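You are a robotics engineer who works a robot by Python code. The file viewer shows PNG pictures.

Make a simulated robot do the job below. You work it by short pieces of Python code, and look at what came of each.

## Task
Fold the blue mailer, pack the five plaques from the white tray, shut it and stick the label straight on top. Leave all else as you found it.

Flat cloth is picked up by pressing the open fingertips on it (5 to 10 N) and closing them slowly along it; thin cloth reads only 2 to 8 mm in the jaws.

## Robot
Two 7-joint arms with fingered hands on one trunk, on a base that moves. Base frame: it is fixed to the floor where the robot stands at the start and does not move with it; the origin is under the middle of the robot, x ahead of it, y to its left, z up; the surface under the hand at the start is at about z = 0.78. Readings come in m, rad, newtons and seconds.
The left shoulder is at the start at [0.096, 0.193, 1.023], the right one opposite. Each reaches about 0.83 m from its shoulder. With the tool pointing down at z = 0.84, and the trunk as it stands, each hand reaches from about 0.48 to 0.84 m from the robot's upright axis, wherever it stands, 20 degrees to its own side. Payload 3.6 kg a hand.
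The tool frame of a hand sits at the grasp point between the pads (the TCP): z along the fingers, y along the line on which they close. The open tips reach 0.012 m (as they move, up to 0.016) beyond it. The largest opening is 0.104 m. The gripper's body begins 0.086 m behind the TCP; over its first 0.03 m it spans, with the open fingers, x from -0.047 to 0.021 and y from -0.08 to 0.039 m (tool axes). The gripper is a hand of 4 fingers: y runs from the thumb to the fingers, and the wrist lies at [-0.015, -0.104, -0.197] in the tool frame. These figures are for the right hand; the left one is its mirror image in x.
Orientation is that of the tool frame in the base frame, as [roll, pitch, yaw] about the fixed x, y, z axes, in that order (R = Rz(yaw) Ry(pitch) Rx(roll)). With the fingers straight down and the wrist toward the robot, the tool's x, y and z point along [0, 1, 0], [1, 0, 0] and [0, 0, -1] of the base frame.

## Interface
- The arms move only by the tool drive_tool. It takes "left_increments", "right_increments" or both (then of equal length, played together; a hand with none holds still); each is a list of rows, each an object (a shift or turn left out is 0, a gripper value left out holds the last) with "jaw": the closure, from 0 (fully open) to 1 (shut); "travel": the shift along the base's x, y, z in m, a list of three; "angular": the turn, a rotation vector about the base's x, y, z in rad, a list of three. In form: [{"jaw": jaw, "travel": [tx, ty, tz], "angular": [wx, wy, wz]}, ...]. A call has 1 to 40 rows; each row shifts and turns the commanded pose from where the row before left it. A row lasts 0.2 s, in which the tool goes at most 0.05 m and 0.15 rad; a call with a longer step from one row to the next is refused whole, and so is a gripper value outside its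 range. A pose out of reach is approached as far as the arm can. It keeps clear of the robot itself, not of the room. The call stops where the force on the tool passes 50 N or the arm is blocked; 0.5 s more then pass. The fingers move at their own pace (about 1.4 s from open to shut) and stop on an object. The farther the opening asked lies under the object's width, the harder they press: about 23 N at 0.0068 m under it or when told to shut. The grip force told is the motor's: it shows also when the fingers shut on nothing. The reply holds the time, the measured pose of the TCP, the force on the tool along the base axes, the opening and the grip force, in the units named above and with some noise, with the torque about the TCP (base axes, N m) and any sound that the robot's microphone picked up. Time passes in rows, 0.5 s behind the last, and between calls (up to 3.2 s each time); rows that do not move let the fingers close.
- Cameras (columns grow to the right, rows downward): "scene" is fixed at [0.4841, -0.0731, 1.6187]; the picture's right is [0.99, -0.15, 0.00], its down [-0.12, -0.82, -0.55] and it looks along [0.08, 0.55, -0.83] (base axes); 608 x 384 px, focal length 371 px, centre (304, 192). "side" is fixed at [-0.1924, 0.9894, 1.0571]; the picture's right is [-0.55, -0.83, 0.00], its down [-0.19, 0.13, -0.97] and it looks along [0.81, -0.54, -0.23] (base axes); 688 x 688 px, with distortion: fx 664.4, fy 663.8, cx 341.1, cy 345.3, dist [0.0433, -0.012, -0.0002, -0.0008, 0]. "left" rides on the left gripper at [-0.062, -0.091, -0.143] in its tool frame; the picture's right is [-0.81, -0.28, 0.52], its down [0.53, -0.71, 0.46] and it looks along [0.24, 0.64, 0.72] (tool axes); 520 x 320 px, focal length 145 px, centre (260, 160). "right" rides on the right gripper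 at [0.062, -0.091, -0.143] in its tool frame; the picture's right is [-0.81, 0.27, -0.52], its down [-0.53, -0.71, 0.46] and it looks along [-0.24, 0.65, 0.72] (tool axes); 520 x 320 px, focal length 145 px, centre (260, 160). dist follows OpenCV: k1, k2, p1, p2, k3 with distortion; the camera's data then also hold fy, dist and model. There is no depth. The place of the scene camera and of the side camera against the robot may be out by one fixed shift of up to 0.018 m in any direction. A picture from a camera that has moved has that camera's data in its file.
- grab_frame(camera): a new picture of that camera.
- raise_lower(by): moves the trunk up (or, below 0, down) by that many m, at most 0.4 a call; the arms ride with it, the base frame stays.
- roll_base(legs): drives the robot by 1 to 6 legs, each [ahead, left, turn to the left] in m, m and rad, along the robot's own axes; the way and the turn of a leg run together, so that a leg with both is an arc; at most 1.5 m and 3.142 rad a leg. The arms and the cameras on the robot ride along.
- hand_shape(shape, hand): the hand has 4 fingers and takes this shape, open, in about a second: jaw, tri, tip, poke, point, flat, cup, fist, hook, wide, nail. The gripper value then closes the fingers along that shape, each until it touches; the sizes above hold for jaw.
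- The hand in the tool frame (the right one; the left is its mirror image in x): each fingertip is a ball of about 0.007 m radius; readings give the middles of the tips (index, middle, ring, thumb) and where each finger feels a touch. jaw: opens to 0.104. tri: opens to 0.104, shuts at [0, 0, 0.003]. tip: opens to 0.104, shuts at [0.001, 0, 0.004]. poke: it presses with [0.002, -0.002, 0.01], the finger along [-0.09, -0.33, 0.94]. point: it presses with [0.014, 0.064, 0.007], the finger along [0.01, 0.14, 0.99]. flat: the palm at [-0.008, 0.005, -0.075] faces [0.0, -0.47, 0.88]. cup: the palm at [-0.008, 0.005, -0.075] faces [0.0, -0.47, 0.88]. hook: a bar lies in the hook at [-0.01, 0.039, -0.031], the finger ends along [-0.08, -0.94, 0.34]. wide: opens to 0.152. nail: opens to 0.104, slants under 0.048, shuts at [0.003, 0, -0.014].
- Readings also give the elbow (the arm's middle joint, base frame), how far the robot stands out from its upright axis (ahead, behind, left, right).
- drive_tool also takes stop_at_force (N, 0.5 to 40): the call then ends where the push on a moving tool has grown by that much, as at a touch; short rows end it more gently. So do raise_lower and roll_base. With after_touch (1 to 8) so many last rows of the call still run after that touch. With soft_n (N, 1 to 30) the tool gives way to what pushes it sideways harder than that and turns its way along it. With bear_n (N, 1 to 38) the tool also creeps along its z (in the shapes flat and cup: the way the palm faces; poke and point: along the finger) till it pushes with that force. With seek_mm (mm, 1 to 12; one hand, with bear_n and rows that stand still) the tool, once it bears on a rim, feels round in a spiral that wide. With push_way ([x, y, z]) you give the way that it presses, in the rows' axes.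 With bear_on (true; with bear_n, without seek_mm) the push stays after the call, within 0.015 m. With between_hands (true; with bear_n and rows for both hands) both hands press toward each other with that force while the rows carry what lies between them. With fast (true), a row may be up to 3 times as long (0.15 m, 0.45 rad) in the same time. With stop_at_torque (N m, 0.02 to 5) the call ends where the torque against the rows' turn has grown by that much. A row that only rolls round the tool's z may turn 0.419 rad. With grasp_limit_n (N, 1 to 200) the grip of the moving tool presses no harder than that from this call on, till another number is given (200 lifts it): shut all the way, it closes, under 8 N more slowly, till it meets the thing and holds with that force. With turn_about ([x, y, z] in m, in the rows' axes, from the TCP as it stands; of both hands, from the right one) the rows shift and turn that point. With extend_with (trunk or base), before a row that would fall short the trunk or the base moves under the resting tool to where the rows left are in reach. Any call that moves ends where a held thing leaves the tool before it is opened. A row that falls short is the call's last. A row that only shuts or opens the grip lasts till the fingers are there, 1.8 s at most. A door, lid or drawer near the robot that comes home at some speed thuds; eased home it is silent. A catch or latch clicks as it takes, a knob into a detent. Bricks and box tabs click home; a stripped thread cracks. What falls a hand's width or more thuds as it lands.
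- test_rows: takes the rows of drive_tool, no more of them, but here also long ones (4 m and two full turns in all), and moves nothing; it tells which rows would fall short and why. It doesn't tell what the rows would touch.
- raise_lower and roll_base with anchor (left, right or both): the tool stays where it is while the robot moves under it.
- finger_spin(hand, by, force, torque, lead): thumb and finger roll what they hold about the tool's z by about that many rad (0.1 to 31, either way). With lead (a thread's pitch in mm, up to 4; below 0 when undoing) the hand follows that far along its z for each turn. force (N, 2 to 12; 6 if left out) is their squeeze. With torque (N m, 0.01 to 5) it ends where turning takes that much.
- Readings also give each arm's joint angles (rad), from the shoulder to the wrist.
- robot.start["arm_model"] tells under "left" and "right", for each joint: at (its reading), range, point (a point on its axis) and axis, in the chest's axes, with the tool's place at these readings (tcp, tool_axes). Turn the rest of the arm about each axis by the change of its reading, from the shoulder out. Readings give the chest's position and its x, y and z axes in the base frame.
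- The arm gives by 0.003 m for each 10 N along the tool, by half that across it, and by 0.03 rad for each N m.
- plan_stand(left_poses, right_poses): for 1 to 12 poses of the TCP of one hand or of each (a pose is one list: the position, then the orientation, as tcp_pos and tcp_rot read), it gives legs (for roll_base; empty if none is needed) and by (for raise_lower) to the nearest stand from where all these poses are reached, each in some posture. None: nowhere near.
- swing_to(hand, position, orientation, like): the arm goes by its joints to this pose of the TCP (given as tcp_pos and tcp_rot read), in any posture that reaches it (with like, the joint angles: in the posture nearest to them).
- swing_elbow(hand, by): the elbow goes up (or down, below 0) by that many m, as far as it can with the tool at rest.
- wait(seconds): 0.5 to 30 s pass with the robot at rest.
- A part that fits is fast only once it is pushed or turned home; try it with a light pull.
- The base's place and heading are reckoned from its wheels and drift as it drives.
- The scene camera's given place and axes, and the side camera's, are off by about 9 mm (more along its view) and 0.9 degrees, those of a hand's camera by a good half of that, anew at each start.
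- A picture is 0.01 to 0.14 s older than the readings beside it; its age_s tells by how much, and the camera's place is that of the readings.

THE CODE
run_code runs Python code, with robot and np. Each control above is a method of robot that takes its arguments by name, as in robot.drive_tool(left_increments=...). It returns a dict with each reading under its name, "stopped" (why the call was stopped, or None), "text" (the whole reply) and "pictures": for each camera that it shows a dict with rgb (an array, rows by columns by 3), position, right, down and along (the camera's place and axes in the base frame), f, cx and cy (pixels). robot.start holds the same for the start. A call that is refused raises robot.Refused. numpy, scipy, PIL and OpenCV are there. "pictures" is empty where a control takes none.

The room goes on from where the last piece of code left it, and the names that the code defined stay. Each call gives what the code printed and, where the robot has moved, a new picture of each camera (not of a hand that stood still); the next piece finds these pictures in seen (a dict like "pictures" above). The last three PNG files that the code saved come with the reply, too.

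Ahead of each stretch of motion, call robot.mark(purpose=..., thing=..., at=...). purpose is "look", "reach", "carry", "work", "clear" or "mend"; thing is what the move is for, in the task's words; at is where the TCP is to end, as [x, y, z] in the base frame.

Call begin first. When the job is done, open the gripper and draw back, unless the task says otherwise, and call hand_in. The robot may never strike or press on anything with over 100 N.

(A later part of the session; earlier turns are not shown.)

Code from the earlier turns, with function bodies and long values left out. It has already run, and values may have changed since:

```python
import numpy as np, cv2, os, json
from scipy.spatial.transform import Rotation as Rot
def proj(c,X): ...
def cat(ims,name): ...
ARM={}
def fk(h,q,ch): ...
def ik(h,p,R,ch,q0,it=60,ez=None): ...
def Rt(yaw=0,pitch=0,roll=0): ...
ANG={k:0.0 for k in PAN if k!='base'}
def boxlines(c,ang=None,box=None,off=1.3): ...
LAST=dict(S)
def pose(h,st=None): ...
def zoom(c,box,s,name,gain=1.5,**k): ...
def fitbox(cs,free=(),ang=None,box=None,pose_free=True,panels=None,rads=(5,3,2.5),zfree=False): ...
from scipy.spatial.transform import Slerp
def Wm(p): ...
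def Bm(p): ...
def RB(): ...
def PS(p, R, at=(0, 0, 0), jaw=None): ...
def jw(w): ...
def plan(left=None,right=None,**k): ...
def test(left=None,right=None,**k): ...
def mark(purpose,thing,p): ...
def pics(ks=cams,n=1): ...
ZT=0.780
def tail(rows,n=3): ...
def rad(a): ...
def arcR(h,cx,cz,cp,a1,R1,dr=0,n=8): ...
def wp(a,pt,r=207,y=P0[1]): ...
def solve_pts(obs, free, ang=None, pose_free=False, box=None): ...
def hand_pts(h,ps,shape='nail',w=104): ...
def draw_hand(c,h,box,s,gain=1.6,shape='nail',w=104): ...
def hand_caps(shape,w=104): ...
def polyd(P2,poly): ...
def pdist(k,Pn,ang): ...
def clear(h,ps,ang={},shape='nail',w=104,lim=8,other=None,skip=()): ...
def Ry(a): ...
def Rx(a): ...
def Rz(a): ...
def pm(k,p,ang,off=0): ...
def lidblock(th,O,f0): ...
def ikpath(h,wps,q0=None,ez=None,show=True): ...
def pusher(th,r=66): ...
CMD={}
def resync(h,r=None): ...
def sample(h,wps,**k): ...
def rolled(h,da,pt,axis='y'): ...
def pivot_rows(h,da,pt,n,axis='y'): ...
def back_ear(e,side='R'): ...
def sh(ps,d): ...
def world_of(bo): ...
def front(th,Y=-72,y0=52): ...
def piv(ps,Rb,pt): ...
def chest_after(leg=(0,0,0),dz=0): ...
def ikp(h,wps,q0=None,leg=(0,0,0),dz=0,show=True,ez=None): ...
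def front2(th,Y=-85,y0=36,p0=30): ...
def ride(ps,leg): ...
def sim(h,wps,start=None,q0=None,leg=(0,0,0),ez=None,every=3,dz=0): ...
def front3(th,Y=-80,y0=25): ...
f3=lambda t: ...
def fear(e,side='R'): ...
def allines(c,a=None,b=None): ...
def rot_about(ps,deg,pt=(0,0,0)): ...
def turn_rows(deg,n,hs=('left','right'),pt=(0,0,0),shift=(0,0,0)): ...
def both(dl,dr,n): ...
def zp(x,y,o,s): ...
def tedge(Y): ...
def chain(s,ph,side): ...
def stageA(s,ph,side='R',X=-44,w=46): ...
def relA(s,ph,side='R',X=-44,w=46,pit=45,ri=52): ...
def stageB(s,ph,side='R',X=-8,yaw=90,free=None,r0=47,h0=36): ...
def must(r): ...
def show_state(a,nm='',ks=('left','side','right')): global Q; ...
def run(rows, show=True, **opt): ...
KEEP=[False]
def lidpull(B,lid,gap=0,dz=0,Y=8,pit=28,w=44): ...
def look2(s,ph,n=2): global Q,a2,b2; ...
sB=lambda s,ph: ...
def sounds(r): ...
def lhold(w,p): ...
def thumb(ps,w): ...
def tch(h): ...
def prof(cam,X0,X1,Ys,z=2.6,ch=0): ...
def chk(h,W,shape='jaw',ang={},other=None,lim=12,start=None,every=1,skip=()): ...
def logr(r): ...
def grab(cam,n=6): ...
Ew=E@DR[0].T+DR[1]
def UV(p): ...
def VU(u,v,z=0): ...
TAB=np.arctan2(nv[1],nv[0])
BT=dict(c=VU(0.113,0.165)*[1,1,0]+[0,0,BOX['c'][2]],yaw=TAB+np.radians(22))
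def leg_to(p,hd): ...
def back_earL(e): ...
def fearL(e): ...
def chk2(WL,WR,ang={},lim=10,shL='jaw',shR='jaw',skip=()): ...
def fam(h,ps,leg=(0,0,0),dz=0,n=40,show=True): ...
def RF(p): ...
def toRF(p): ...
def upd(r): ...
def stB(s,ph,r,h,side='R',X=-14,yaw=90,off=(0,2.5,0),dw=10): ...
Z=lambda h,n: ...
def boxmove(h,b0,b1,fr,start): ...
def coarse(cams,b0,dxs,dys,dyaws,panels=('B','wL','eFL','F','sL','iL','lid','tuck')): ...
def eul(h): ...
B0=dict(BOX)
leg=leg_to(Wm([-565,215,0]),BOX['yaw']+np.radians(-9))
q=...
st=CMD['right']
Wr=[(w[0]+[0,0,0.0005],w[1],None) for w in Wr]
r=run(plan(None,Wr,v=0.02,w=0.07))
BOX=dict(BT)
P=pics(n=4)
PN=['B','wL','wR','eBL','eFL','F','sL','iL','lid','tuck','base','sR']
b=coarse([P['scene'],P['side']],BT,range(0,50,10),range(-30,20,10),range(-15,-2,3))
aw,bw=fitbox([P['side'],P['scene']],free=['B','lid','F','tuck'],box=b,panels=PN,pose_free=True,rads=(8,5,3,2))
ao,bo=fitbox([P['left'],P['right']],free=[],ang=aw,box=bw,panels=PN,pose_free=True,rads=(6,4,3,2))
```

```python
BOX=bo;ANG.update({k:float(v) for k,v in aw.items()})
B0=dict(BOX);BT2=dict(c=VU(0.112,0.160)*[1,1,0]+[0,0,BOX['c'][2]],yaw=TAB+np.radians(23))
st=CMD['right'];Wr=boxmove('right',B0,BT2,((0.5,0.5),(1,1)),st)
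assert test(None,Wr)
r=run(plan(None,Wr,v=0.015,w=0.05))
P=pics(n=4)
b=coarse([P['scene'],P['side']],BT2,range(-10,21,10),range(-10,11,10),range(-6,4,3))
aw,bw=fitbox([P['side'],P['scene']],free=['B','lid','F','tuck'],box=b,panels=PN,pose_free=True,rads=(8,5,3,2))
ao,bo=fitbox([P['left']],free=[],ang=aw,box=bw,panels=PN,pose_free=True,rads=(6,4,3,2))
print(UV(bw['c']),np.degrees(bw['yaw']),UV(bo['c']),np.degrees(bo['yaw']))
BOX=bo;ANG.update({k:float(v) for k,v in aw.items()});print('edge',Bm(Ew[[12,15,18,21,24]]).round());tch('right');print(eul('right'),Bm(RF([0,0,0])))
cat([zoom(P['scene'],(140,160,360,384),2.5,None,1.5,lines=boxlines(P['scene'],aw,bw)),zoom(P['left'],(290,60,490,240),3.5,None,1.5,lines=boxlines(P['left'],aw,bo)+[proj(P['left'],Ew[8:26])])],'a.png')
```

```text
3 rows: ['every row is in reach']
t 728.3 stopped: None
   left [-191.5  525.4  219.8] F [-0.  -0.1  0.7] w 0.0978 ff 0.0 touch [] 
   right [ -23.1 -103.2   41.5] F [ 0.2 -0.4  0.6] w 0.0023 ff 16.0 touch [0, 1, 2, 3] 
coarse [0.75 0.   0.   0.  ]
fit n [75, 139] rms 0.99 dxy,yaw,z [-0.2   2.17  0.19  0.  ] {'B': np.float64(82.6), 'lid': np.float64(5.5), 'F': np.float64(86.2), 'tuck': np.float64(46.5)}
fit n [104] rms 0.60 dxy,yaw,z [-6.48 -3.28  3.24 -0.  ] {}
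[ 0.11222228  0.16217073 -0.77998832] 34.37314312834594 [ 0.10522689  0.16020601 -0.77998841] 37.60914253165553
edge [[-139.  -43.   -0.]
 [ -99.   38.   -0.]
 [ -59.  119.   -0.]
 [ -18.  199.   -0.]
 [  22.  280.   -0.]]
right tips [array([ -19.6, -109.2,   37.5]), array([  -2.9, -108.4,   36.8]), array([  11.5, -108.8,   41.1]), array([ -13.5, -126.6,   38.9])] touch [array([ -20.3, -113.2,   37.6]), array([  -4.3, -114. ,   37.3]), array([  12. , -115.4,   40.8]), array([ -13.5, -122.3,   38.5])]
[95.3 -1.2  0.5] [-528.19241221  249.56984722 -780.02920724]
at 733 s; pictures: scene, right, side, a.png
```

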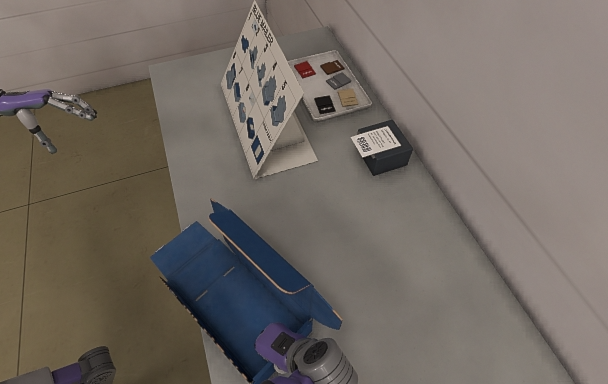

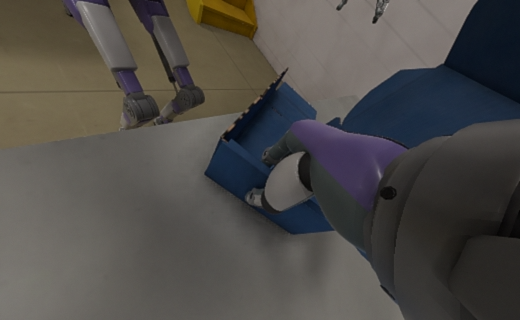

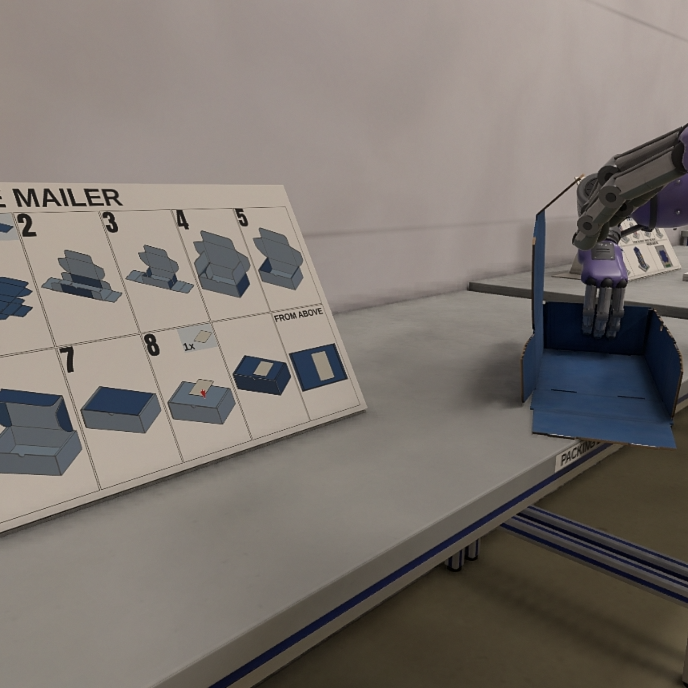

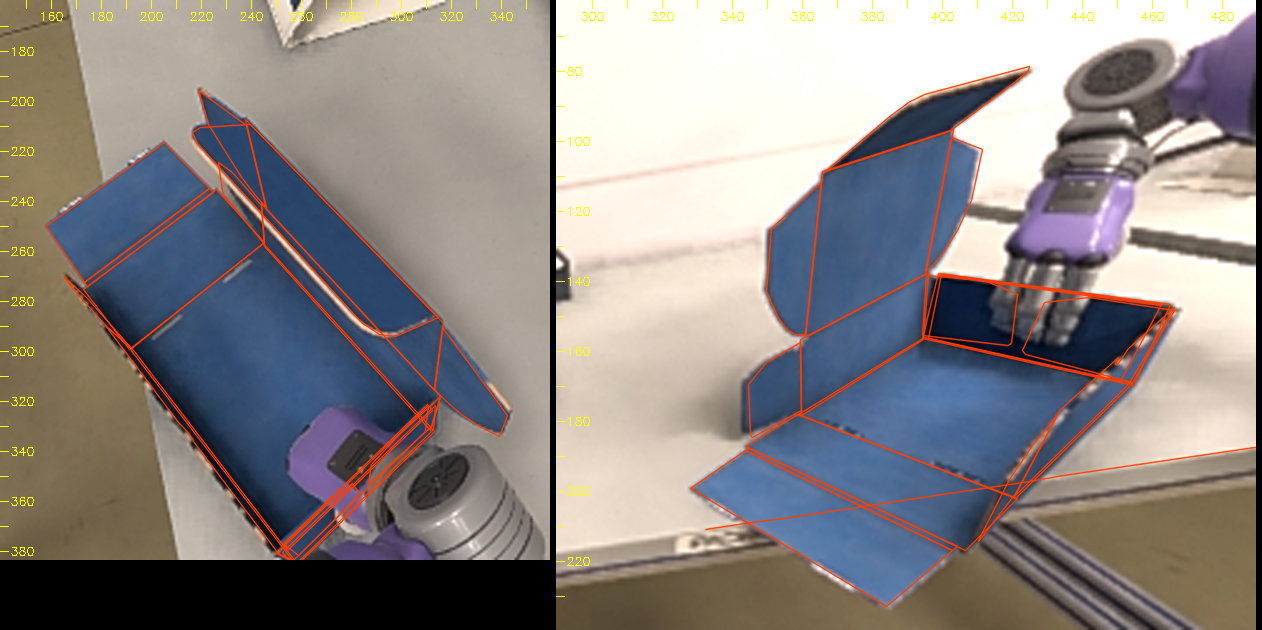

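```python
BOX=dict(c=(bo['c']+bw['c'])/2,yaw=(bo['yaw']+bw['yaw'])/2);ANG.update(B=84,F=87,lid=4.5,tuck=48)
print(LAST['left_joint angles'],Bm(pose('left')[0]),eul('left'))
ps=back_earL(-5)[0];print(Bm(ps[0]),UV(ps[0]))
sols=fam('left',ps,n=50)
seq=[back_earL(e)[0] for e in(-5,20,45,70,90,120,155)]
def trace(h,seq,q,ez=None,n=4):
    ch=chest_after();rg=ARM[h]['rng'];worst=9;emax=0;qs=[]
    for a,b in zip(seq[:-1],seq[1:]):
        sl=Slerp([0,1],Rot.from_matrix([a[1],b[1]]))
        for t in np.linspace(0,1,n+1)[1:]:
            z=fk(h,q,ch)[2][3][2];zt=None if ez is None else z+np.clip(ez-z,-0.015,0.015)
            q,e,pts=ik(h,a[0]+(b[0]-a[0])*t,sl(t).as_matrix(),ch,q,ez=zt);emax=max(emax,e);worst=min(worst,np.minimum(q-rg[:,0],rg[:,1]-q).min())
        qs.append(q)
    return qs,emax,worst
seq2=seq+[sh(seq[-1],[-30,80,60]),sh(fearL(-5)[0],[-20,0,40])]+[fearL(e)[0] for e in(-5,40,90,155)]+[sh(fearL(90)[0],[0,60,60])]+[stageA(s,ph,'L')[0] for s,ph in((0,0),(50,3),(92,30),(90,112))]+[stageB(50,62,'L',h0=38,free=(70,30))[0]]+[stageB(s,ph,'L',h0=38)[0] for s,ph in((86,100),(87,180))]
for q,el in sols:
    if q[0]>1:
        qs,e,w=trace('left',seq2,q,ez=ZT+0.25);print(q.round(2),Bm(el).round(),'err %.1f marg %.2f'%(e*1000,w),qs[5].round(2),qs[-1].round(2))
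```

```text
3.84786425 219.77074983] [-13.5  24.9 -30. ]
[145.39152357 156.87964585  37.90477352] [0.17489243 0.3645888  0.03791641]
   [-1.11  2.38  1.3   1.29 -2.54 -0.38 -1.26] elb [-124.  534.  196.] marg 0.04
   [-1.08  2.39  1.24  1.29 -2.46 -0.4  -1.32] elb [-122.  532.  203.] marg 0.08
   [-0.9   2.46  0.91  1.29 -2.05 -0.53 -1.55] elb [-111.  515.  238.] marg 0.10
   [-0.8   2.54  0.71  1.29 -1.84 -0.64 -1.62] elb [-105.  497.  259.] marg 0.03
   [-1.12  2.38  1.31  1.29  0.58  0.38  1.89] elb [-124.  535.  195.] marg 0.04
   [-1.11  2.38  1.31  1.29  0.59  0.38  1.89] elb [-124.  534.  196.] marg 0.04
   [-0.94  2.44  0.99  1.29  1.01  0.49  1.64] elb [-113.  520.  230.] marg 0.12
   [-0.84  2.51  0.78  1.29  1.23  0.6   1.54] elb [-107.  504.  252.] marg 0.06
   [-0.8   2.54  0.71  1.29  1.3   0.64  1.52] elb [-105.  497.  259.] marg 0.03
   [-0.8   2.54  0.71  1.29  1.3   0.64  1.52] elb [-105.  497.  259.] marg 0.03
   [ 1.25  0.11  0.11  1.29  1.22 -1.13 -0.07] elb [-197.  392.   11.] marg 0.51
   [ 1.34 -0.16  0.53  1.29  0.87 -1.4  -0.23] elb [-197.  315.   28.] marg 0.24
   [ 1.28  0.4  -0.3   1.29  1.57 -0.82 -0.  ] elb [-185.  465.   31.] marg 0.80
   [ 1.44 -0.28  0.76  1.29  0.68 -1.51 -0.35] elb [-192.  282.   49.] marg 0.12
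   [ 1.45  0.64 -0.8   1.29  2.06 -0.52 -0.13] elb [-164.  519.   82.] marg 0.80
   [ 1.49  0.67 -0.87  1.29  2.15 -0.49 -0.17] elb [-161.  524.   90.] marg 0.71
   [ 1.69  0.75 -1.25  1.29  2.7  -0.36 -0.51] elb [-145.  538.  133.] marg 0.16
   [ 1.73  0.76 -1.33  1.29  2.83 -0.35 -0.61] elb [-142.  539.  141.] marg 0.03
   [ 1.97  0.77 -1.73  1.29 -2.73 -0.36 -1.13] elb [-127.  537.  184.] marg 0.14
   [ 2.03  0.76 -1.84  1.29 -2.55 -0.38 -1.26] elb [-124.  534.  196.] marg 0.32
   [ 2.09  0.74 -1.95  1.29 -2.38 -0.42 -1.37] elb [-120.  530.  208.] marg 0.48
   [ 2.21  0.7  -2.16  1.29 -2.12 -0.5  -1.51] elb [-113.  519.  231.] marg 0.40
   [ 2.36  0.58 -2.49  1.29 -1.79 -0.66 -1.64] elb [-103.  491.  265.] marg 0.08
   [ 1.36 -0.18  0.56  1.29 -2.3   1.42  2.89] elb [-196.  309.   30.] marg 0.11
   [ 1.58  0.72 -1.05  1.29 -0.75  0.42  2.84] elb [-153.  533.  111.] marg 0.17
   [ 1.75  0.76 -1.36  1.29 -0.25  0.35  2.49] elb [-141.  540.  144.] marg 0.51
   [ 1.83  0.77 -1.5   1.29  0.01  0.34  2.3 ] elb [-136.  540.  160.] marg 0.70
   [ 1.95  0.77 -1.7   1.29  0.36  0.36  2.04] elb [-128.  538.  181.] marg 0.87
   [ 2.02  0.76 -1.81  1.29  0.56  0.38  1.91] elb [-124.  535.  193.] marg 0.75
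   [ 2.05  0.75 -1.87  1.29  0.64  0.39  1.85] elb [-122.  533.  199.] marg 0.70
   [ 2.12  0.73 -2.    1.29  0.83  0.44  1.74] elb [-118.  528.  214.] marg 0.56
   [ 2.33 -0.26  2.43  1.29  2.51  1.53  1.86] elb [-119.  270.  263.] marg 0.14
   [ 2.36 -0.23  2.48  1.29  2.46  1.51  1.83] elb [-117.  276.  270.] marg 0.08
   [ 2.36 -0.23  2.5   1.29  2.45  1.5   1.82] elb [-116.  278.  271.] marg 0.07
   [ 2.37 -0.22  2.51  1.29  2.44  1.5   1.82] elb [-116.  279.  272.] marg 0.06
   [ 2.37 -0.22  2.51  1.29  2.44  1.5   1.81] elb [-116.  280.  272.] marg 0.06
   [ 2.37 -0.22  2.51  1.29  2.44  1.5   1.81] elb [-116.  280.  273.] marg 0.06
   [ 2.37 -0.22  2.51  1.29  2.44  1.5   1.81] elb [-116.  280.  273.] marg 0.06
[ 1.25  0.11  0.11  1.29  1.22 -1.13 -0.07] [-197.  392.   11.] err 90.2 marg 0.03 [ 2.28  0.63 -2.2   1.8   2.58  0.58  0.43] [ 2.22  0.6  -1.6   1.66 -1.36  0.95  2.8 ]
[ 1.34 -0.16  0.53  1.29  0.87 -1.4  -0.23] [-197.  315.   28.] err 42.9 marg 0.03 [ 0.98 -0.37  0.19  1.8   0.55 -1.16  0.4 ] [ 1.42 -0.03 -0.23  1.66  0.78 -1.98 -0.64]
[ 1.28  0.4  -0.3   1.29  1.57 -0.82 -0.  ] [-185.  465.   31.] err 90.2 marg 0.03 [ 2.28  0.63 -2.2   1.8   2.58  0.58  0.43] [ 2.22  0.6  -1.6   1.66 -1.36  0.95  2.8 ]
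[ 1.44 -0.28  0.76  1.29  0.68 -1.51 -0.35] [-192.  282.   49.] err 42.9 marg 0.03 [ 0.98 -0.37  0.19  1.8   0.55 -1.16  0.4 ] [ 1.42 -0.03 -0.23  1.66  0.78 -1.98 -0.64]
[ 1.45  0.64 -0.8   1.29  2.06 -0.52 -0.13] [-164.  519.   82.] err 90.2 marg 0.03 [ 2.28  0.63 -2.2   1.8   2.58  0.58  0.43] [ 2.22  0.6  -1.6   1.66 -1.36  0.95  2.8 ]
[ 1.49  0.67 -0.87  1.29  2.15 -0.49 -0.17] [-161.  524.   90.] err 90.2 marg 0.03 [ 2.28  0.63 -2.2   1.8   2.58  0.58  0.43] [ 2.22  0.6  -1.6   1.66 -1.36  0.95  2.8 ]
[ 1.69  0.75 -1.25  1.29  2.7  -0.36 -0.51] [-145.  538.  133.] err 90.2 marg 0.03 [ 2.28  0.63 -2.2   1.8   2.58  0.58  0.43] [ 2.22  0.6  -1.6   1.66 -1.36  0.95  2.8 ]
[ 1.73  0.76 -1.33  1.29  2.83 -0.35 -0.61] [-142.  539.  141.] err 90.2 marg 0.03 [ 2.28  0.63 -2.2   1.8   2.58  0.58  0.43] [ 2.22  0.6  -1.6   1.66 -1.36  0.95  2.8 ]
[ 1.97  0.77 -1.73  1.29 -2.73 -0.36 -1.13] [-127.  537.  184.] err 459.0 marg 0.03 [ 2.28  0.63 -2.2   1.8  -0.56 -0.58 -2.72] [ 2.94  0.3  -2.54  1.9  -2.83 -0.18 -1.51]
[ 2.03  0.76 -1.84  1.29 -2.55 -0.38 -1.26] [-124.  534.  196.] err 459.0 marg 0.03 [ 2.28  0.63 -2.2   1.8  -0.56 -0.58 -2.72] [ 2.94  0.3  -2.54  1.9  -2.83 -0.18 -1.51]
[ 2.09  0.74 -1.95  1.29 -2.38 -0.42 -1.37] [-120.  530.  208.] err 459.0 marg 0.03 [ 2.28  0.63 -2.2   1.8  -0.56 -0.58 -2.72] [ 2.94  0.3  -2.54  1.9  -2.83 -0.18 -1.51]
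[ 2.21  0.7  -2.16  1.29 -2.12 -0.5  -1.51] [-113.  519.  231.] err 459.0 marg 0.03 [ 2.28  0.63 -2.2   1.8  -0.56 -0.58 -2.72] [ 2.94  0.3  -2.54  1.9  -2.83 -0.18 -1.51]
[ 2.36  0.58 -2.49  1.29 -1.79 -0.66 -1.64] [-103.  491.  265.] err 459.0 marg 0.03 [ 2.28  0.63 -2.2   1.8  -0.56 -0.58 -2.72] [ 2.94  0.3  -2.54  1.9  -2.83 -0.18 -1.51]
[ 1.36 -0.18  0.56  1.29 -2.3   1.42  2.89] [-196.  309.   30.] err 163.5 marg 0.03 [ 1.06 -0.37  0.42  1.47 -2.23  1.1   2.97] [ 1.42 -0.03 -0.23  1.66 -2.37  1.98  2.5 ]
[ 1.58  0.72 -1.05  1.29 -0.75  0.42  2.84] [-153.  533.  111.] err 90.2 marg 0.03 [ 2.28  0.63 -2.2   1.8   2.58  0.58  0.43] [ 2.22  0.6  -1.6   1.66 -1.36  0.95  2.8 ]
[ 1.75  0.76 -1.36  1.29 -0.25  0.35  2.49] [-141.  540.  144.] err 90.2 marg 0.03 [ 2.28  0.63 -2.2   1.8   2.58  0.58  0.43] [ 2.22  0.6  -1.6   1.66 -1.36  0.95  2.8 ]
[ 1.83  0.77 -1.5   1.29  0.01  0.34  2.3 ] [-136.  540.  160.] err 90.2 marg 0.03 [ 2.28  0.63 -2.2   1.8   2.58  0.58  0.43] [ 2.22  0.6  -1.6   1.66 -1.36  0.95  2.8 ]
[ 1.95  0.77 -1.7   1.29  0.36  0.36  2.04] [-128.  538.  181.] err 90.2 marg 0.03 [ 2.28  0.63 -2.2   1.8   2.58  0.58  0.43] [ 2.22  0.6  -1.6   1.66 -1.36  0.95  2.8 ]
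[ 2.02  0.76 -1.81  1.29  0.56  0.38  1.91] [-124.  535.  193.] err 90.2 marg 0.03 [ 2.28  0.63 -2.2   1.8   2.58  0.58  0.43] [ 2.22  0.6  -1.6   1.66 -1.36  0.95  2.8 ]
[ 2.05  0.75 -1.87  1.29  0.64  0.39  1.85] [-122.  533.  199.] err 90.2 marg 0.03 [ 2.28  0.63 -2.2   1.8   2.58  0.58  0.43] [ 2.22  0.6  -1.6   1.66 -1.36  0.95  2.8 ]
[ 2.12  0.73 -2.    1.29  0.83  0.44  1.74] [-118.  528.  214.] err 90.2 marg 0.03 [ 2.28  0.63 -2.2   1.8   2.58  0.58  0.43] [ 2.22  0.6  -1.6   1.66 -1.36  0.95  2.8 ]
[ 2.33 -0.26  2.43  1.29  2.51  1.53  1.86] [-119.  270.  263.] err 476.0 marg 0.03 [ 2.38 -0.37  2.54  1.47  2.57  1.46  2.06] [ 2.63 -0.37  2.54  1.17  1.46  1.45  1.18]
[ 2.36 -0.23  2.48  1.29  2.46  1.51  1.83] [-117.  276.  270.] err 476.0 marg 0.03 [ 2.38 -0.37  2.54  1.47  2.57  1.46  2.06] [ 2.63 -0.37  2.54  1.17  1.46  1.45  1.18]
[ 2.36 -0.23  2.5   1.29  2.45  1.5   1.82] [-116.  278.  271.] err 476.0 marg 0.03 [ 2.38 -0.37  2.54  1.47  2.57  1.46  2.06] [ 2.63 -0.37  2.54  1.17  1.46  1.45  1.18]
[ 2.37 -0.22  2.51  1.29  2.44  1.5   1.82] [-116.  279.  272.] err 476.0 marg 0.03 [ 2.38 -0.37  2.54  1.47  2.57  1.46  2.06] [ 2.63 -0.37  2.54  1.17  1.46  1.45  1.18]
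[ 2.37 -0.22  2.51  1.29  2.44  1.5   1.81] [-116.  280.  272.] err 476.0 marg 0.03 [ 2.38 -0.37  2.54  1.47  2.57  1.46  2.06] [ 2.63 -0.37  2.54  1.17  1.46  1.45  1.18]
[ 2.37 -0.22  2.51  1.29  2.44  1.5   1.81] [-116.  280.  273.] err 476.0 marg 0.03 [ 2.38 -0.37  2.54  1.47  2.57  1.46  2.06] [ 2.63 -0.37  2.54  1.17  1.46  1.45  1.18]
[ 2.37 -0.22  2.51  1.29  2.44  1.5   1.81] [-116.  280.  273.] err 476.0 marg 0.03 [ 2.38 -0.37  2.54  1.47  2.57  1.46  2.06] [ 2.63 -0.37  2.54  1.17  1.46  1.45  1.18]
at 733 s; pictures: none, as the robot has not moved
```

```python
def trace(h,seq,q,ez=None,n=4,leg=(0,0,0),dz=0,names=None):
    ch=chest_after(leg,dz);rg=ARM[h]['rng'];q=np.array(q,float)
    for i,(a,b) in enumerate(zip([seq[0]]+seq[:-1],seq)):
        sl=Slerp([0,1],Rot.from_matrix([a[1],b[1]]));emax=0
        for t in np.linspace(0,1,n+1)[1:]:
            z=fk(h,q,ch)[2][3][2];zt=None if ez is None else z+np.clip(ez-z,-0.015,0.015)
            q,e,pts=ik(h,a[0]+(b[0]-a[0])*t,sl(t).as_matrix(),ch,q,ez=zt);emax=max(emax,e)
        print('%2d'%i,Bm(b[0]).round(),q.round(2),'err %.0f'%(emax*1000),'elb',Bm(pts[3]).round(),'d %.3f'%np.linalg.norm(pts[5]-pts[1]))
    return q
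q0=[1.9,0.77,-1.6,1.29,0.2,0.35,2.15]
trace('left',seq2,q0,ez=ZT+0.19);
print(Bm(fk('left',q0,chest_after())[2][1]))
```

```text
0 [145. 157.  38.] [ 2.    0.76 -1.78  1.29  0.51  0.37  1.95] err 0 elb [-126.  536.  190.] d 0.515
 1 [121. 159.  39.] [ 1.98  0.84 -1.77  1.46  0.71  0.28  1.72] err 0 elb [-137.  557.  190.] d 0.487
 2 [ 99. 150.  39.] [ 1.97  0.87 -1.77  1.59  1.17  0.22  1.24] err 0 elb [-142.  566.  190.] d 0.461
 3 [ 78. 137.  36.] [ 1.98  0.88 -1.81  1.72  1.92  0.25  0.53] err 0 elb [-144.  568.  190.] d 0.436
 4 [ 68. 122.  37.] [ 1.98  0.86 -1.81  1.78  2.3   0.3   0.23] err 0 elb [-140.  562.  190.] d 0.423
 5 [61. 99. 41.] [ 2.    0.8  -1.82  1.83  2.62  0.41  0.03] err 0 elb [-131.  547.  190.] d 0.413
 6 [69. 78. 40.] [ 2.01  0.73 -1.82  1.8   2.8   0.47 -0.04] err 0 elb [-121.  526.  190.] d 0.420
 7 [ 39. 158. 100.] [ 2.31  1.01 -2.03  2.08  2.83  0.43  0.02] err 0 elb [-161.  601.  252.] d 0.353
 8 [-78. 152. 105.] [ 2.25  0.6  -2.1   2.48  2.83  1.61 -1.24] err 90 elb [-102.  490.  244.] d 0.250
 9 [-58. 152.  65.] [ 2.03  0.74 -1.99  2.48  2.7   1.5  -1.37] err 34 elb [-123.  531.  190.] d 0.250
10 [-19. 139.  65.] [ 1.98  0.88 -1.83  2.36  2.74  1.06 -1.41] err 0 elb [-144.  569.  190.] d 0.283
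11 [-3. 93. 67.] [ 1.97  0.86 -1.71  2.13  2.76  0.53 -1.41] err 0 elb [-140.  563.  190.] d 0.343
12 [-40.  40.  66.] [ 1.99  0.75 -1.7   1.98  2.54  0.19 -1.2 ] err 0 elb [-123.  530.  189.] d 0.378
13 [ -3. 153. 127.] [ 2.29  1.08 -1.89  2.25  2.83  0.41 -1.32] err 0 elb [-174.  616.  253.] d 0.311
14 [-44. 249.   2.] [ 1.86  1.19 -1.79  1.76  0.22  0.79  0.9 ] err 0 elb [-209.  642.  193.] d 0.428
15 [-44. 197. 131.] [ 1.73  1.18 -1.23  1.97 -0.26  0.58  1.61] err 0 elb [-209.  642.  190.] d 0.381
16 [-44.  72. 160.] [ 1.92  0.81 -1.25  1.93 -1.1   0.44  2.52] err 0 elb [-132.  549.  190.] d 0.391
17 [-43.  36.  89.] [ 1.97  0.67 -1.42  1.84 -1.44  0.44  2.81] err 0 elb [-113.  507.  190.] d 0.409
18 [ -8. 198.  98.] [ 1.83  1.04 -1.18  1.83 -0.91  0.77  2.23] err 0 elb [-176.  610.  190.] d 0.411
19 [ -8. 104.  66.] [ 1.95  0.85 -1.54  1.74 -0.44  0.43  1.74] err 0 elb [-138.  559.  190.] d 0.431
20 [ -8. 118.  45.] [ 1.97  0.57 -1.24  1.66 -1.57  1.18  2.82] err 0 elb [-105.  480.  190.] d 0.449
[-402.99717874  401.90991842  246.98800983]
at 733 s; pictures: none, as the robot has not moved
```

```python
def back_earL(e):
    hgt=np.interp(e,[-10,70,130],[18,18,34]);rho=np.interp(e,[-10,60,160],[57,55,49])
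    th=np.interp(e,[-10,15,90,160],[84,87,86,84])
    ang={'B':th,'eBL':e};p=pm('eBL',[76+hgt,116.5+rho],ang,-9.5)
    w=np.interp(e,[-10,20,60,90,120,140,160],[70,72,80,76,53,38,24])
    yaw=np.interp(e,[-10,40,90,130,160],[18,15,8,2,0]);roll=np.interp(e,[-10,60,130],[62,63,69]);pit=np.interp(e,[-10,60,130,160],[18,18,6,3])
    return PS(p,Rt(-yaw,pit,-roll),(0,-(w/2+7),2),jaw=jw(w)),ang,p,w
def fearL(e):
    th=np.interp(e,[-10,5,90,150],[87,88,87,85]);hgt=np.interp(e,[-10,70,130],[19,19,24]);rho=np.interp(e,[-10,60,160],[56,54,52])
    ang={'F':th,'eFL':e};p=pm('eFL',[-76-hgt,116.5+rho],ang,-9)
    w=np.interp(e,[-10,100,155],[104,100,88])
    R=Rt(-np.interp(e,[-10,40,90,155],[56,56,62,78]),np.interp(e,[-10,90,155],[44,46,46]))
    return PS(p,R,(0,-(w/2+7.5),2),jaw=jw(w)),ang,p,w
# board as a tent in table coordinates (u,v,z), m
def board_d(Pw):
    q=UV(Pw);u,v,z=q[...,0],q[...,1],q[...,2]
    n1=np.array([-0.265,0.147]);n1/=np.linalg.norm(n1);n2=np.array([0.265,0.05]);n2/=np.linalg.norm(n2)
    d=np.stack([(u-0.216)*n1[0]+z*n1[1],(u-0.415)*n2[0]+z*n2[1],0.514-v,v-0.945,z-0.268],-1)
    return np.where(d.max(-1)>0,np.linalg.norm(np.maximum(d,0),axis=-1),d.max(-1))*1000
def bclear(h,ps,shape='jaw',w=60):
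    Pn,Rr,N=hand_pts(h,ps,shape,w);d=board_d(np.array([Wm(p) for p in Pn]))-Rr;i=d.argmin();return '%s-board %.0f'%(N[i],d[i])
oth=hand_pts('right',pose('right'),'jaw',9)
for e in(-5,20,45,70,90,120,140,158):
    ps,ang,p,w=back_earL(e);print(e,p.round(),round(w),clear('left',ps,ang,'jaw',w,lim=5,other=oth),bclear('left',ps,'jaw',w))
for e in(-5,20,45,70,90,120,140,158):
    ps,ang,p,w=fearL(e);print(e,p.round(),round(w),clear('left',ps,{**ang,'eBL':86},'jaw',w,lim=5,other=oth))
pre=sh(back_earL(-5)[0],[-30,110,90]);print(UV(pre[0]),bclear('left',pre,'jaw',104))
qt=ikp('left',[pre],q0,ez=ZT+0.2)[0][0]
def swingsim(h,q1,n=12,shape='jaw',w=100):
    qa=np.array(LAST[h+'_joint angles']);ch=chest_after();p0=pose(h)[0];p1=fk(h,q1,ch)[0]
    for t in np.linspace(0,1,n+1):
        p,R,pts,_=fk(h,qa+(q1-qa)*t,ch);s=np.clip((p-p0)@(p1-p0)/np.sum((p1-p0)**2),0,1)
        print('%.2f'%t,UV(p).round(2),'off %.2f'%np.linalg.norm(p-p0-s*(p1-p0)),'elb',UV(pts[3]).round(2),clear(h,(p,R),{},shape,w,lim=30),bclear(h,(p,R),shape,w))
swingsim('left',qt)
```

```text
-5 [ 92. 172.  18.] 70 ['th-eBL 1'] palm-board 72
20 [ 67. 173.  20.] 72 ['th-eBL 1'] palm-board 95
45 [ 45. 162.  21.] 77 ['th-eBL 1'] palm-board 117
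70 [ 29. 144.  22.] 79 ['th-eBL 1'] palm-board 136
90 [ 25. 126.  28.] 76 ['th-eBL 1'] palm-board 148
120 [30. 99. 37.] 53 ['th-eBL 1'] palm-board 165
140 [40. 84. 39.] 38 ['f-B 2', 'th-eBL 1'] palm-board 170
158 [52. 75. 38.] 25 ['f-B 3', 'th-eBL 1'] palm-board 171
-5 [-91. 171.  20.] 104 ['th-eFL 0']
20 [-66. 171.  21.] 103 ['th-eFL -0']
45 [-45. 161.  22.] 102 ['th-eFL -0']
70 [-29. 143.  23.] 101 ['th-eFL -0']
90 [-24. 126.  25.] 100 ['th-eFL -0']
120 [-28.  98.  28.] 96 ['th-eFL -0']
140 [-38.  82.  29.] 91 ['th-eFL 0']
158 [-50.  72.  28.] 88 ['th-eFL 0']
[0.08590771 0.45016544 0.12179589] f-board 117
  q [ 1.85  1.18 -1.36  1.62 -0.3   0.43  2.69] err 0.0 elb [-203.  639.  202.] wr [ 38. 482. 165.] d 0.456
0.00 [-0.15  0.63  0.22] off 0.00 elb [-0.53  0.63  0.13] [] f-board 382
0.08 [-0.1   0.65  0.21] off 0.04 elb [-0.51  0.63  0.12] [] f-board 339
0.17 [-0.06  0.66  0.21] off 0.08 elb [-0.49  0.63  0.12] [] f-board 300
0.25 [-0.01  0.67  0.21] off 0.11 elb [-0.47  0.64  0.11] [] f-board 265
0.33 [0.03 0.66 0.21] off 0.14 elb [-0.45  0.64  0.12] [] f-board 236
0.42 [0.06 0.65 0.22] off 0.15 elb [-0.42  0.64  0.12] [] f-board 211
0.50 [0.09 0.63 0.23] off 0.16 elb [-0.41  0.65  0.13] [] f-board 191
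0.58 [0.11 0.6  0.24] off 0.16 elb [-0.39  0.65  0.14] [] f-board 174
0.67 [0.12 0.56 0.24] off 0.15 elb [-0.38  0.65  0.15] [] f-board 159
0.75 [0.12 0.53 0.23] off 0.13 elb [-0.36  0.65  0.16] [] f-board 146
0.83 [0.12 0.49 0.2 ] off 0.09 elb [-0.35  0.65  0.17] [] f-board 133
0.92 [0.11 0.46 0.17] off 0.05 elb [-0.35  0.65  0.19] [] f-board 122
1.00 [0.09 0.45 0.12] off 0.00 elb [-0.34  0.66  0.2 ] [] f-board 118
at 733 s; pictures: none, as the robot has not moved
```

```python
mark('work','blue mailer',pose('right')[0])
r=run(Z('right',7),bear_n=26,bear_on=True,grasp_limit_n=200)
tch('right')
mark('reach','left back ear',back_earL(-5)[0])
def swing(h,ps,q):
    r=robot.swing_to(hand=h,position=[float(x) for x in ps[0]],orientation=[float(x) for x in Rot.from_matrix(ps[1]).as_euler('xyz')],like=[float(x) for x in q]);upd(r);resync(h)
    print('swing',r['stopped'],r[h+'_joint angles'],Bm(pose(h)[0]).round(1),'elb',Bm(r[h+'_elbow']).round());return r
r=swing('left',pre,qt)
P=pics(n=4)
print(LAST.get('right_still pressing with'),LAST['right_force']);tch('right')
aw,bw=fitbox([P['side'],P['scene']],free=['B','lid','F'],panels=PN,pose_free=True,rads=(6,4,3,2))
ao,bo=fitbox([P['left']],free=['B','lid','F','eBL'],panels=['B','wL','eBL','eFL','F','sL','iL','lid','base'],pose_free=True,rads=(6,4,3,2))
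zoom(P['left'],(200,0,520,320),3.5,'a.png',1.8,lines=allines(P['left'],ao,bo)+[proj(P['left'],Ew[8:26])])
```

```text
!! right off its command by [0.4 0.  5.2]
t 735.5 stopped: None
   left [-42.8 535.  219.7] F [-0.  0.  0.] w 0.0978 ff 0.0 touch [] 
   right [ -11.1 -114.5   38.7] F [ 2.6 -0.2 17.3] w 0.0027 ff 22.9 touch [0, 1, 2, 3] bear
right tips [array([ -25.2, -110.4,   35.9]), array([   0.3, -107.3,   36. ]), array([  16.2, -106.6,   39.7]), array([ -13.8, -127.3,   35.8])] touch [array([ -25.1, -113.2,   34. ]), array([  -0.4, -112.8,   35.9]), array([  15.6, -112.2,   39.1]), array([ -14.6, -122.2,   36.9])]
swing None [1.84, 1.171, -1.347, 1.618, -0.309, 0.429, 2.697] [100.6 273.3 123. ] elb [-204.  638.  198.]
26 [0.0, -2.5, 24.3]
right tips [array([ -19.6, -109.5,   33. ]), array([  -4.3, -108.8,   33.6]), array([  12.3, -107.1,   37.2]), array([ -15.9, -128.3,   35. ])] touch [array([ -19.5, -113.9,   32.5]), array([  -4.7, -114.7,   34.5]), array([  12. , -114. ,   36.8]), array([ -16. , -123.3,   35. ])]
fit n [56, 134] rms 1.01 dxy,yaw,z [-2.97 -1.05  1.7   0.  ] {'B': np.float64(84.0), 'lid': np.float64(3.6), 'F': np.float64(86.9)}
fit n [89] rms 0.50 dxy,yaw,z [-4.61 -0.41  1.04 -0.  ] {'B': np.float64(85.4), 'lid': np.float64(1.1), 'F': np.float64(84.7), 'eBL': np.float64(-6.0)}
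at 746 s; pictures: scene, right, left, side, a.png
```

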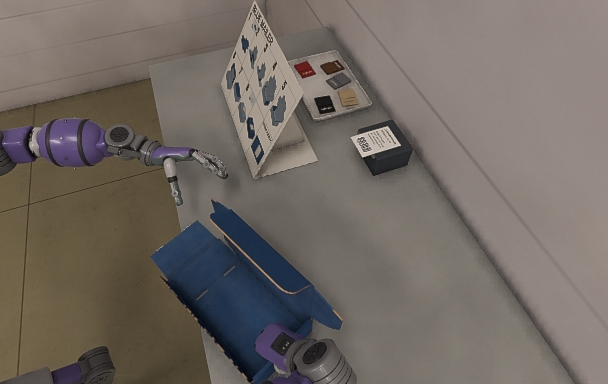

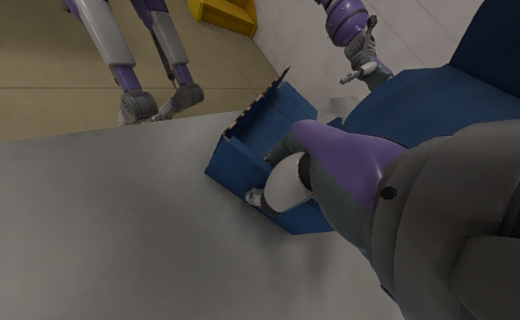

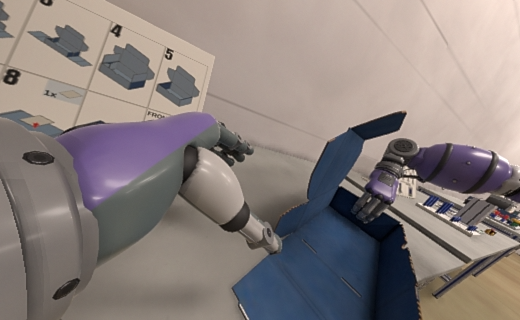

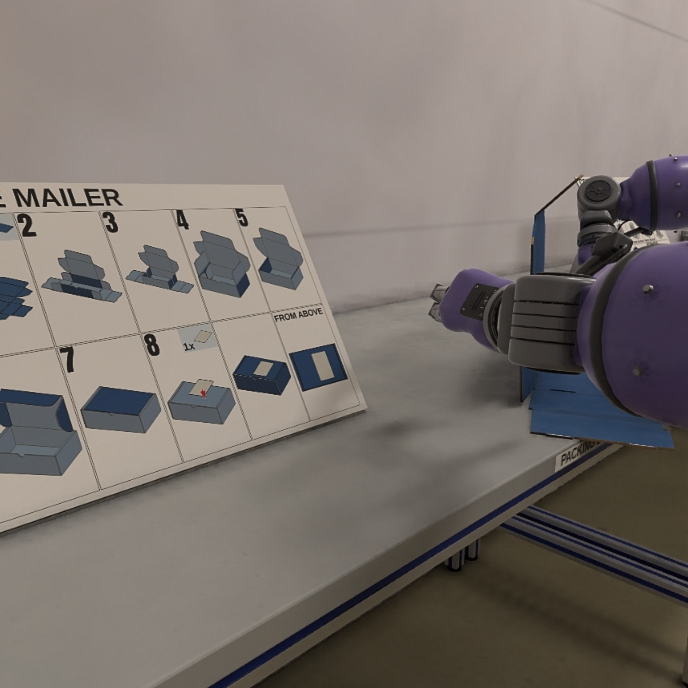

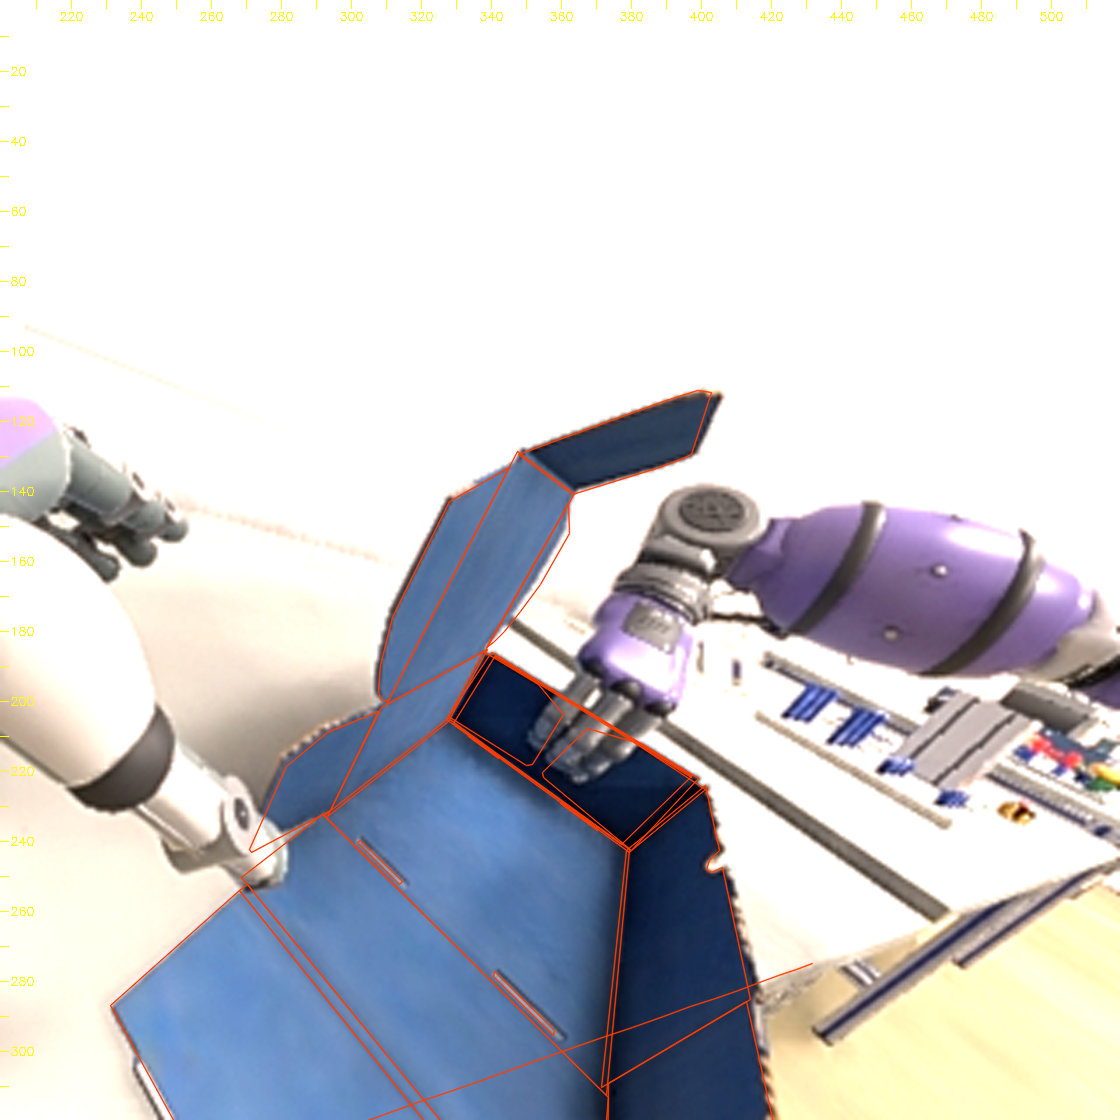

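```python
BOX=bo;ANG.update(B=85,lid=2,F=86,eBL=-6,eFL=-3,tuck=48)
def back_earL(e):
    hgt=np.interp(e,[-10,70,130],[19,19,34]);rho=np.interp(e,[-10,60,160],[55,54,49])
    th=np.interp(e,[-10,15,90,160],[85,87,87,85])
    ang={'B':th,'eBL':e};p=pm('eBL',[76+hgt,116.5+rho],ang,-9)
    w=np.interp(e,[-10,20,60,90,120,140,160],[70,72,80,78,56,42,27])
    yaw=np.interp(e,[-10,40,90,130,160],[18,15,8,2,0]);roll=np.interp(e,[-10,60,130],[62,63,69]);pit=np.interp(e,[-10,60,130,160],[18,18,6,3])
    return PS(p,Rt(-yaw,pit,-roll),(0,-(w/2+6),2),jaw=jw(w)),ang,p,w
b0=back_earL(-6)[0]
WA=[sh(b0,[6,62,50]),sh(b0,[14,18,10]),sh(b0,[10,0,0])]
WF=[back_earL(e)[0] for e in(-4,10,25,40,55)]
chk('left',WA,lim=8)
assert test(WA+WF+[back_earL(e)[0] for e in(70,90,110,130,145,158)],None)
mark('reach','left back ear',b0)
r=must(run(plan(WA,None)))
mark('work','left back ear',back_earL(158)[0])
r=run(plan(WF,None,v=0.018,w=0.07))
tch('left')
P=pics(['left','scene'],3)
aa=back_earL(55)[1]
cat([zoom(P['left'],(200,80,460,320),3,None,1.8,lines=allines(P['left'],aa)),zoom(P['scene'],(140,160,360,384),2.5,None,1.5,lines=boxlines(P['scene'],aa,bw))],'a.png')
```

```text
14 rows: ['every row is in reach']
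t 749.5 stopped: None
   left [139.9 160.3  29.9] F [-0.8  0.7  0. ] w 0.0703 ff 0.1 touch [] 
   right [ -13.3 -119.1   36.7] F [-0.3 -2.2 24.3] w 0.0034 ff 22.7 touch [0, 1, 2, 3] bear
t 751.0 stopped: None
   left [ 80.3 145.1  36.6] F [ 0.3  0.8 -0.1] w 0.0796 ff 0.1 touch [3] 
   right [ -13.3 -119.1   36.6] F [-0.4 -2.  24.6] w 0.0034 ff 23.0 touch [0, 1, 2, 3] bear
left tips [array([121.5, 129.7,  55. ]), array([126.9, 136. ,  40. ]), array([134.1, 145.1,  28.8]), array([ 34. , 153.2,  20.1])] touch [None, None, None, array([ 26.3, 146.4,  18.3])]
at 751 s; pictures: scene, left, side, a.png
```

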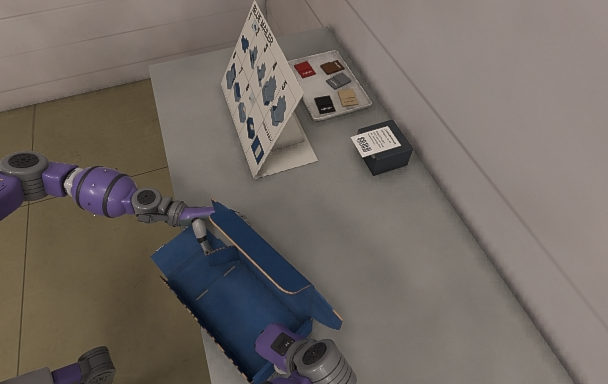

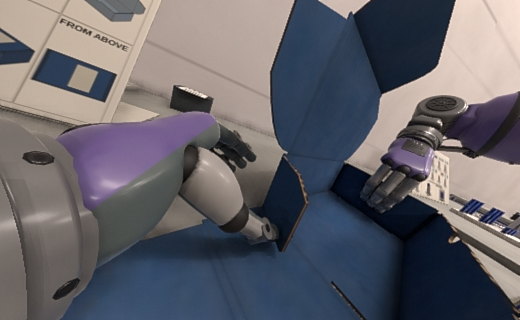

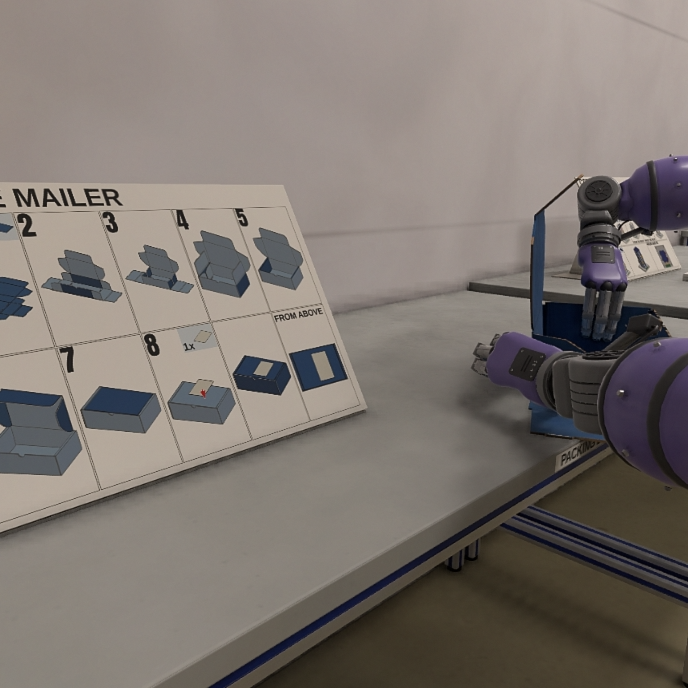

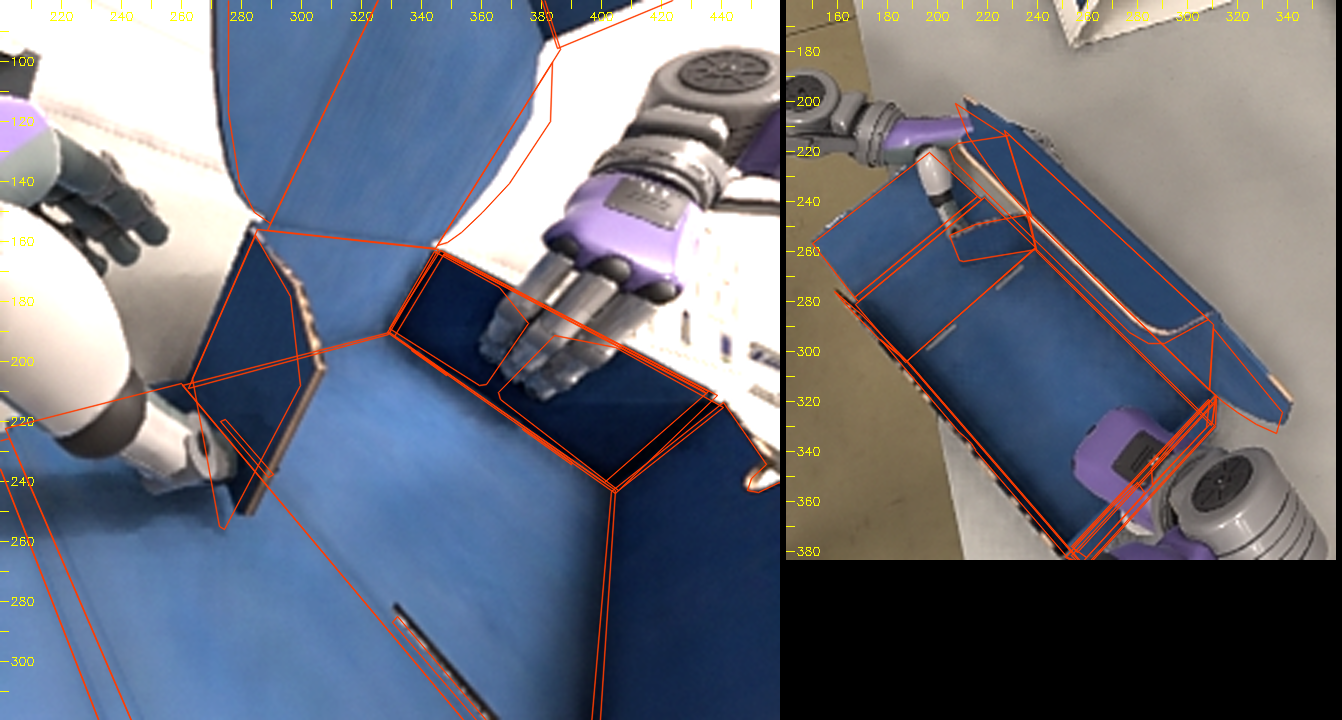

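```python
BOX=dict(c=BOX['c']+RB()@np.array([0,-0.002,0]),yaw=BOX['yaw'])
def back_earL(e):
    hgt=np.interp(e,[-10,70,130],[19,19,34]);rho=np.interp(e,[-10,60,160],[55,54,49])
    th=np.interp(e,[-10,15,90,160],[85,86,86,85])
    ang={'B':th,'eBL':e};p=pm('eBL',[76+hgt,116.5+rho],ang,-9)
    w=np.interp(e,[-10,20,60,90,120,140,160],[70,72,80,79,58,45,31])
    yaw=np.interp(e,[-10,40,90,130,160],[18,15,8,2,0]);roll=np.interp(e,[-10,60,130],[62,63,69]);pit=np.interp(e,[-10,60,130,160],[18,18,6,3])
    k=np.interp(e,[60,90,120],[8.5,8,5])
    return PS(p,Rt(-yaw,pit,-roll),(0,-(w/2+k),2),jaw=jw(w)),ang,p,w
WF=[back_earL(e)[0] for e in(72,90,105,120,135,148,156)]
assert test(WF,None)
r=run(tail(plan(WF,None,v=0.018,w=0.07),2),stop_at_force=8)
tch('left')
P=pics(['left','scene'],3)
aa=back_earL(156)[1]
cat([zoom(P['left'],(200,80,460,320),3,None,2.2,lines=allines(P['left'],aa)),zoom(P['scene'],(140,160,360,384),2.5,None,1.5)],'a.png')
```

```text
6 rows: ['every row is in reach']
t 755.0 stopped: None
   left [72.9 75.1 39.9] F [-0.8 -0.   0.3] w 0.0332 ff 0.0 touch [3] 
   right [ -13.3 -117.1   36.5] F [ 0.2 -1.4 24.3] w 0.0034 ff 23.2 touch [0, 1, 2, 3] bear
left tips [array([92.9, 69.7, 45.5]), array([96. , 75.7, 29.6]), array([93.8, 84.2, 15.6]), array([51. , 73.1, 37.5])] touch [None, None, None, array([56.7, 70.6, 38.4])]
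at 755 s; pictures: scene, left, side, a.png
```

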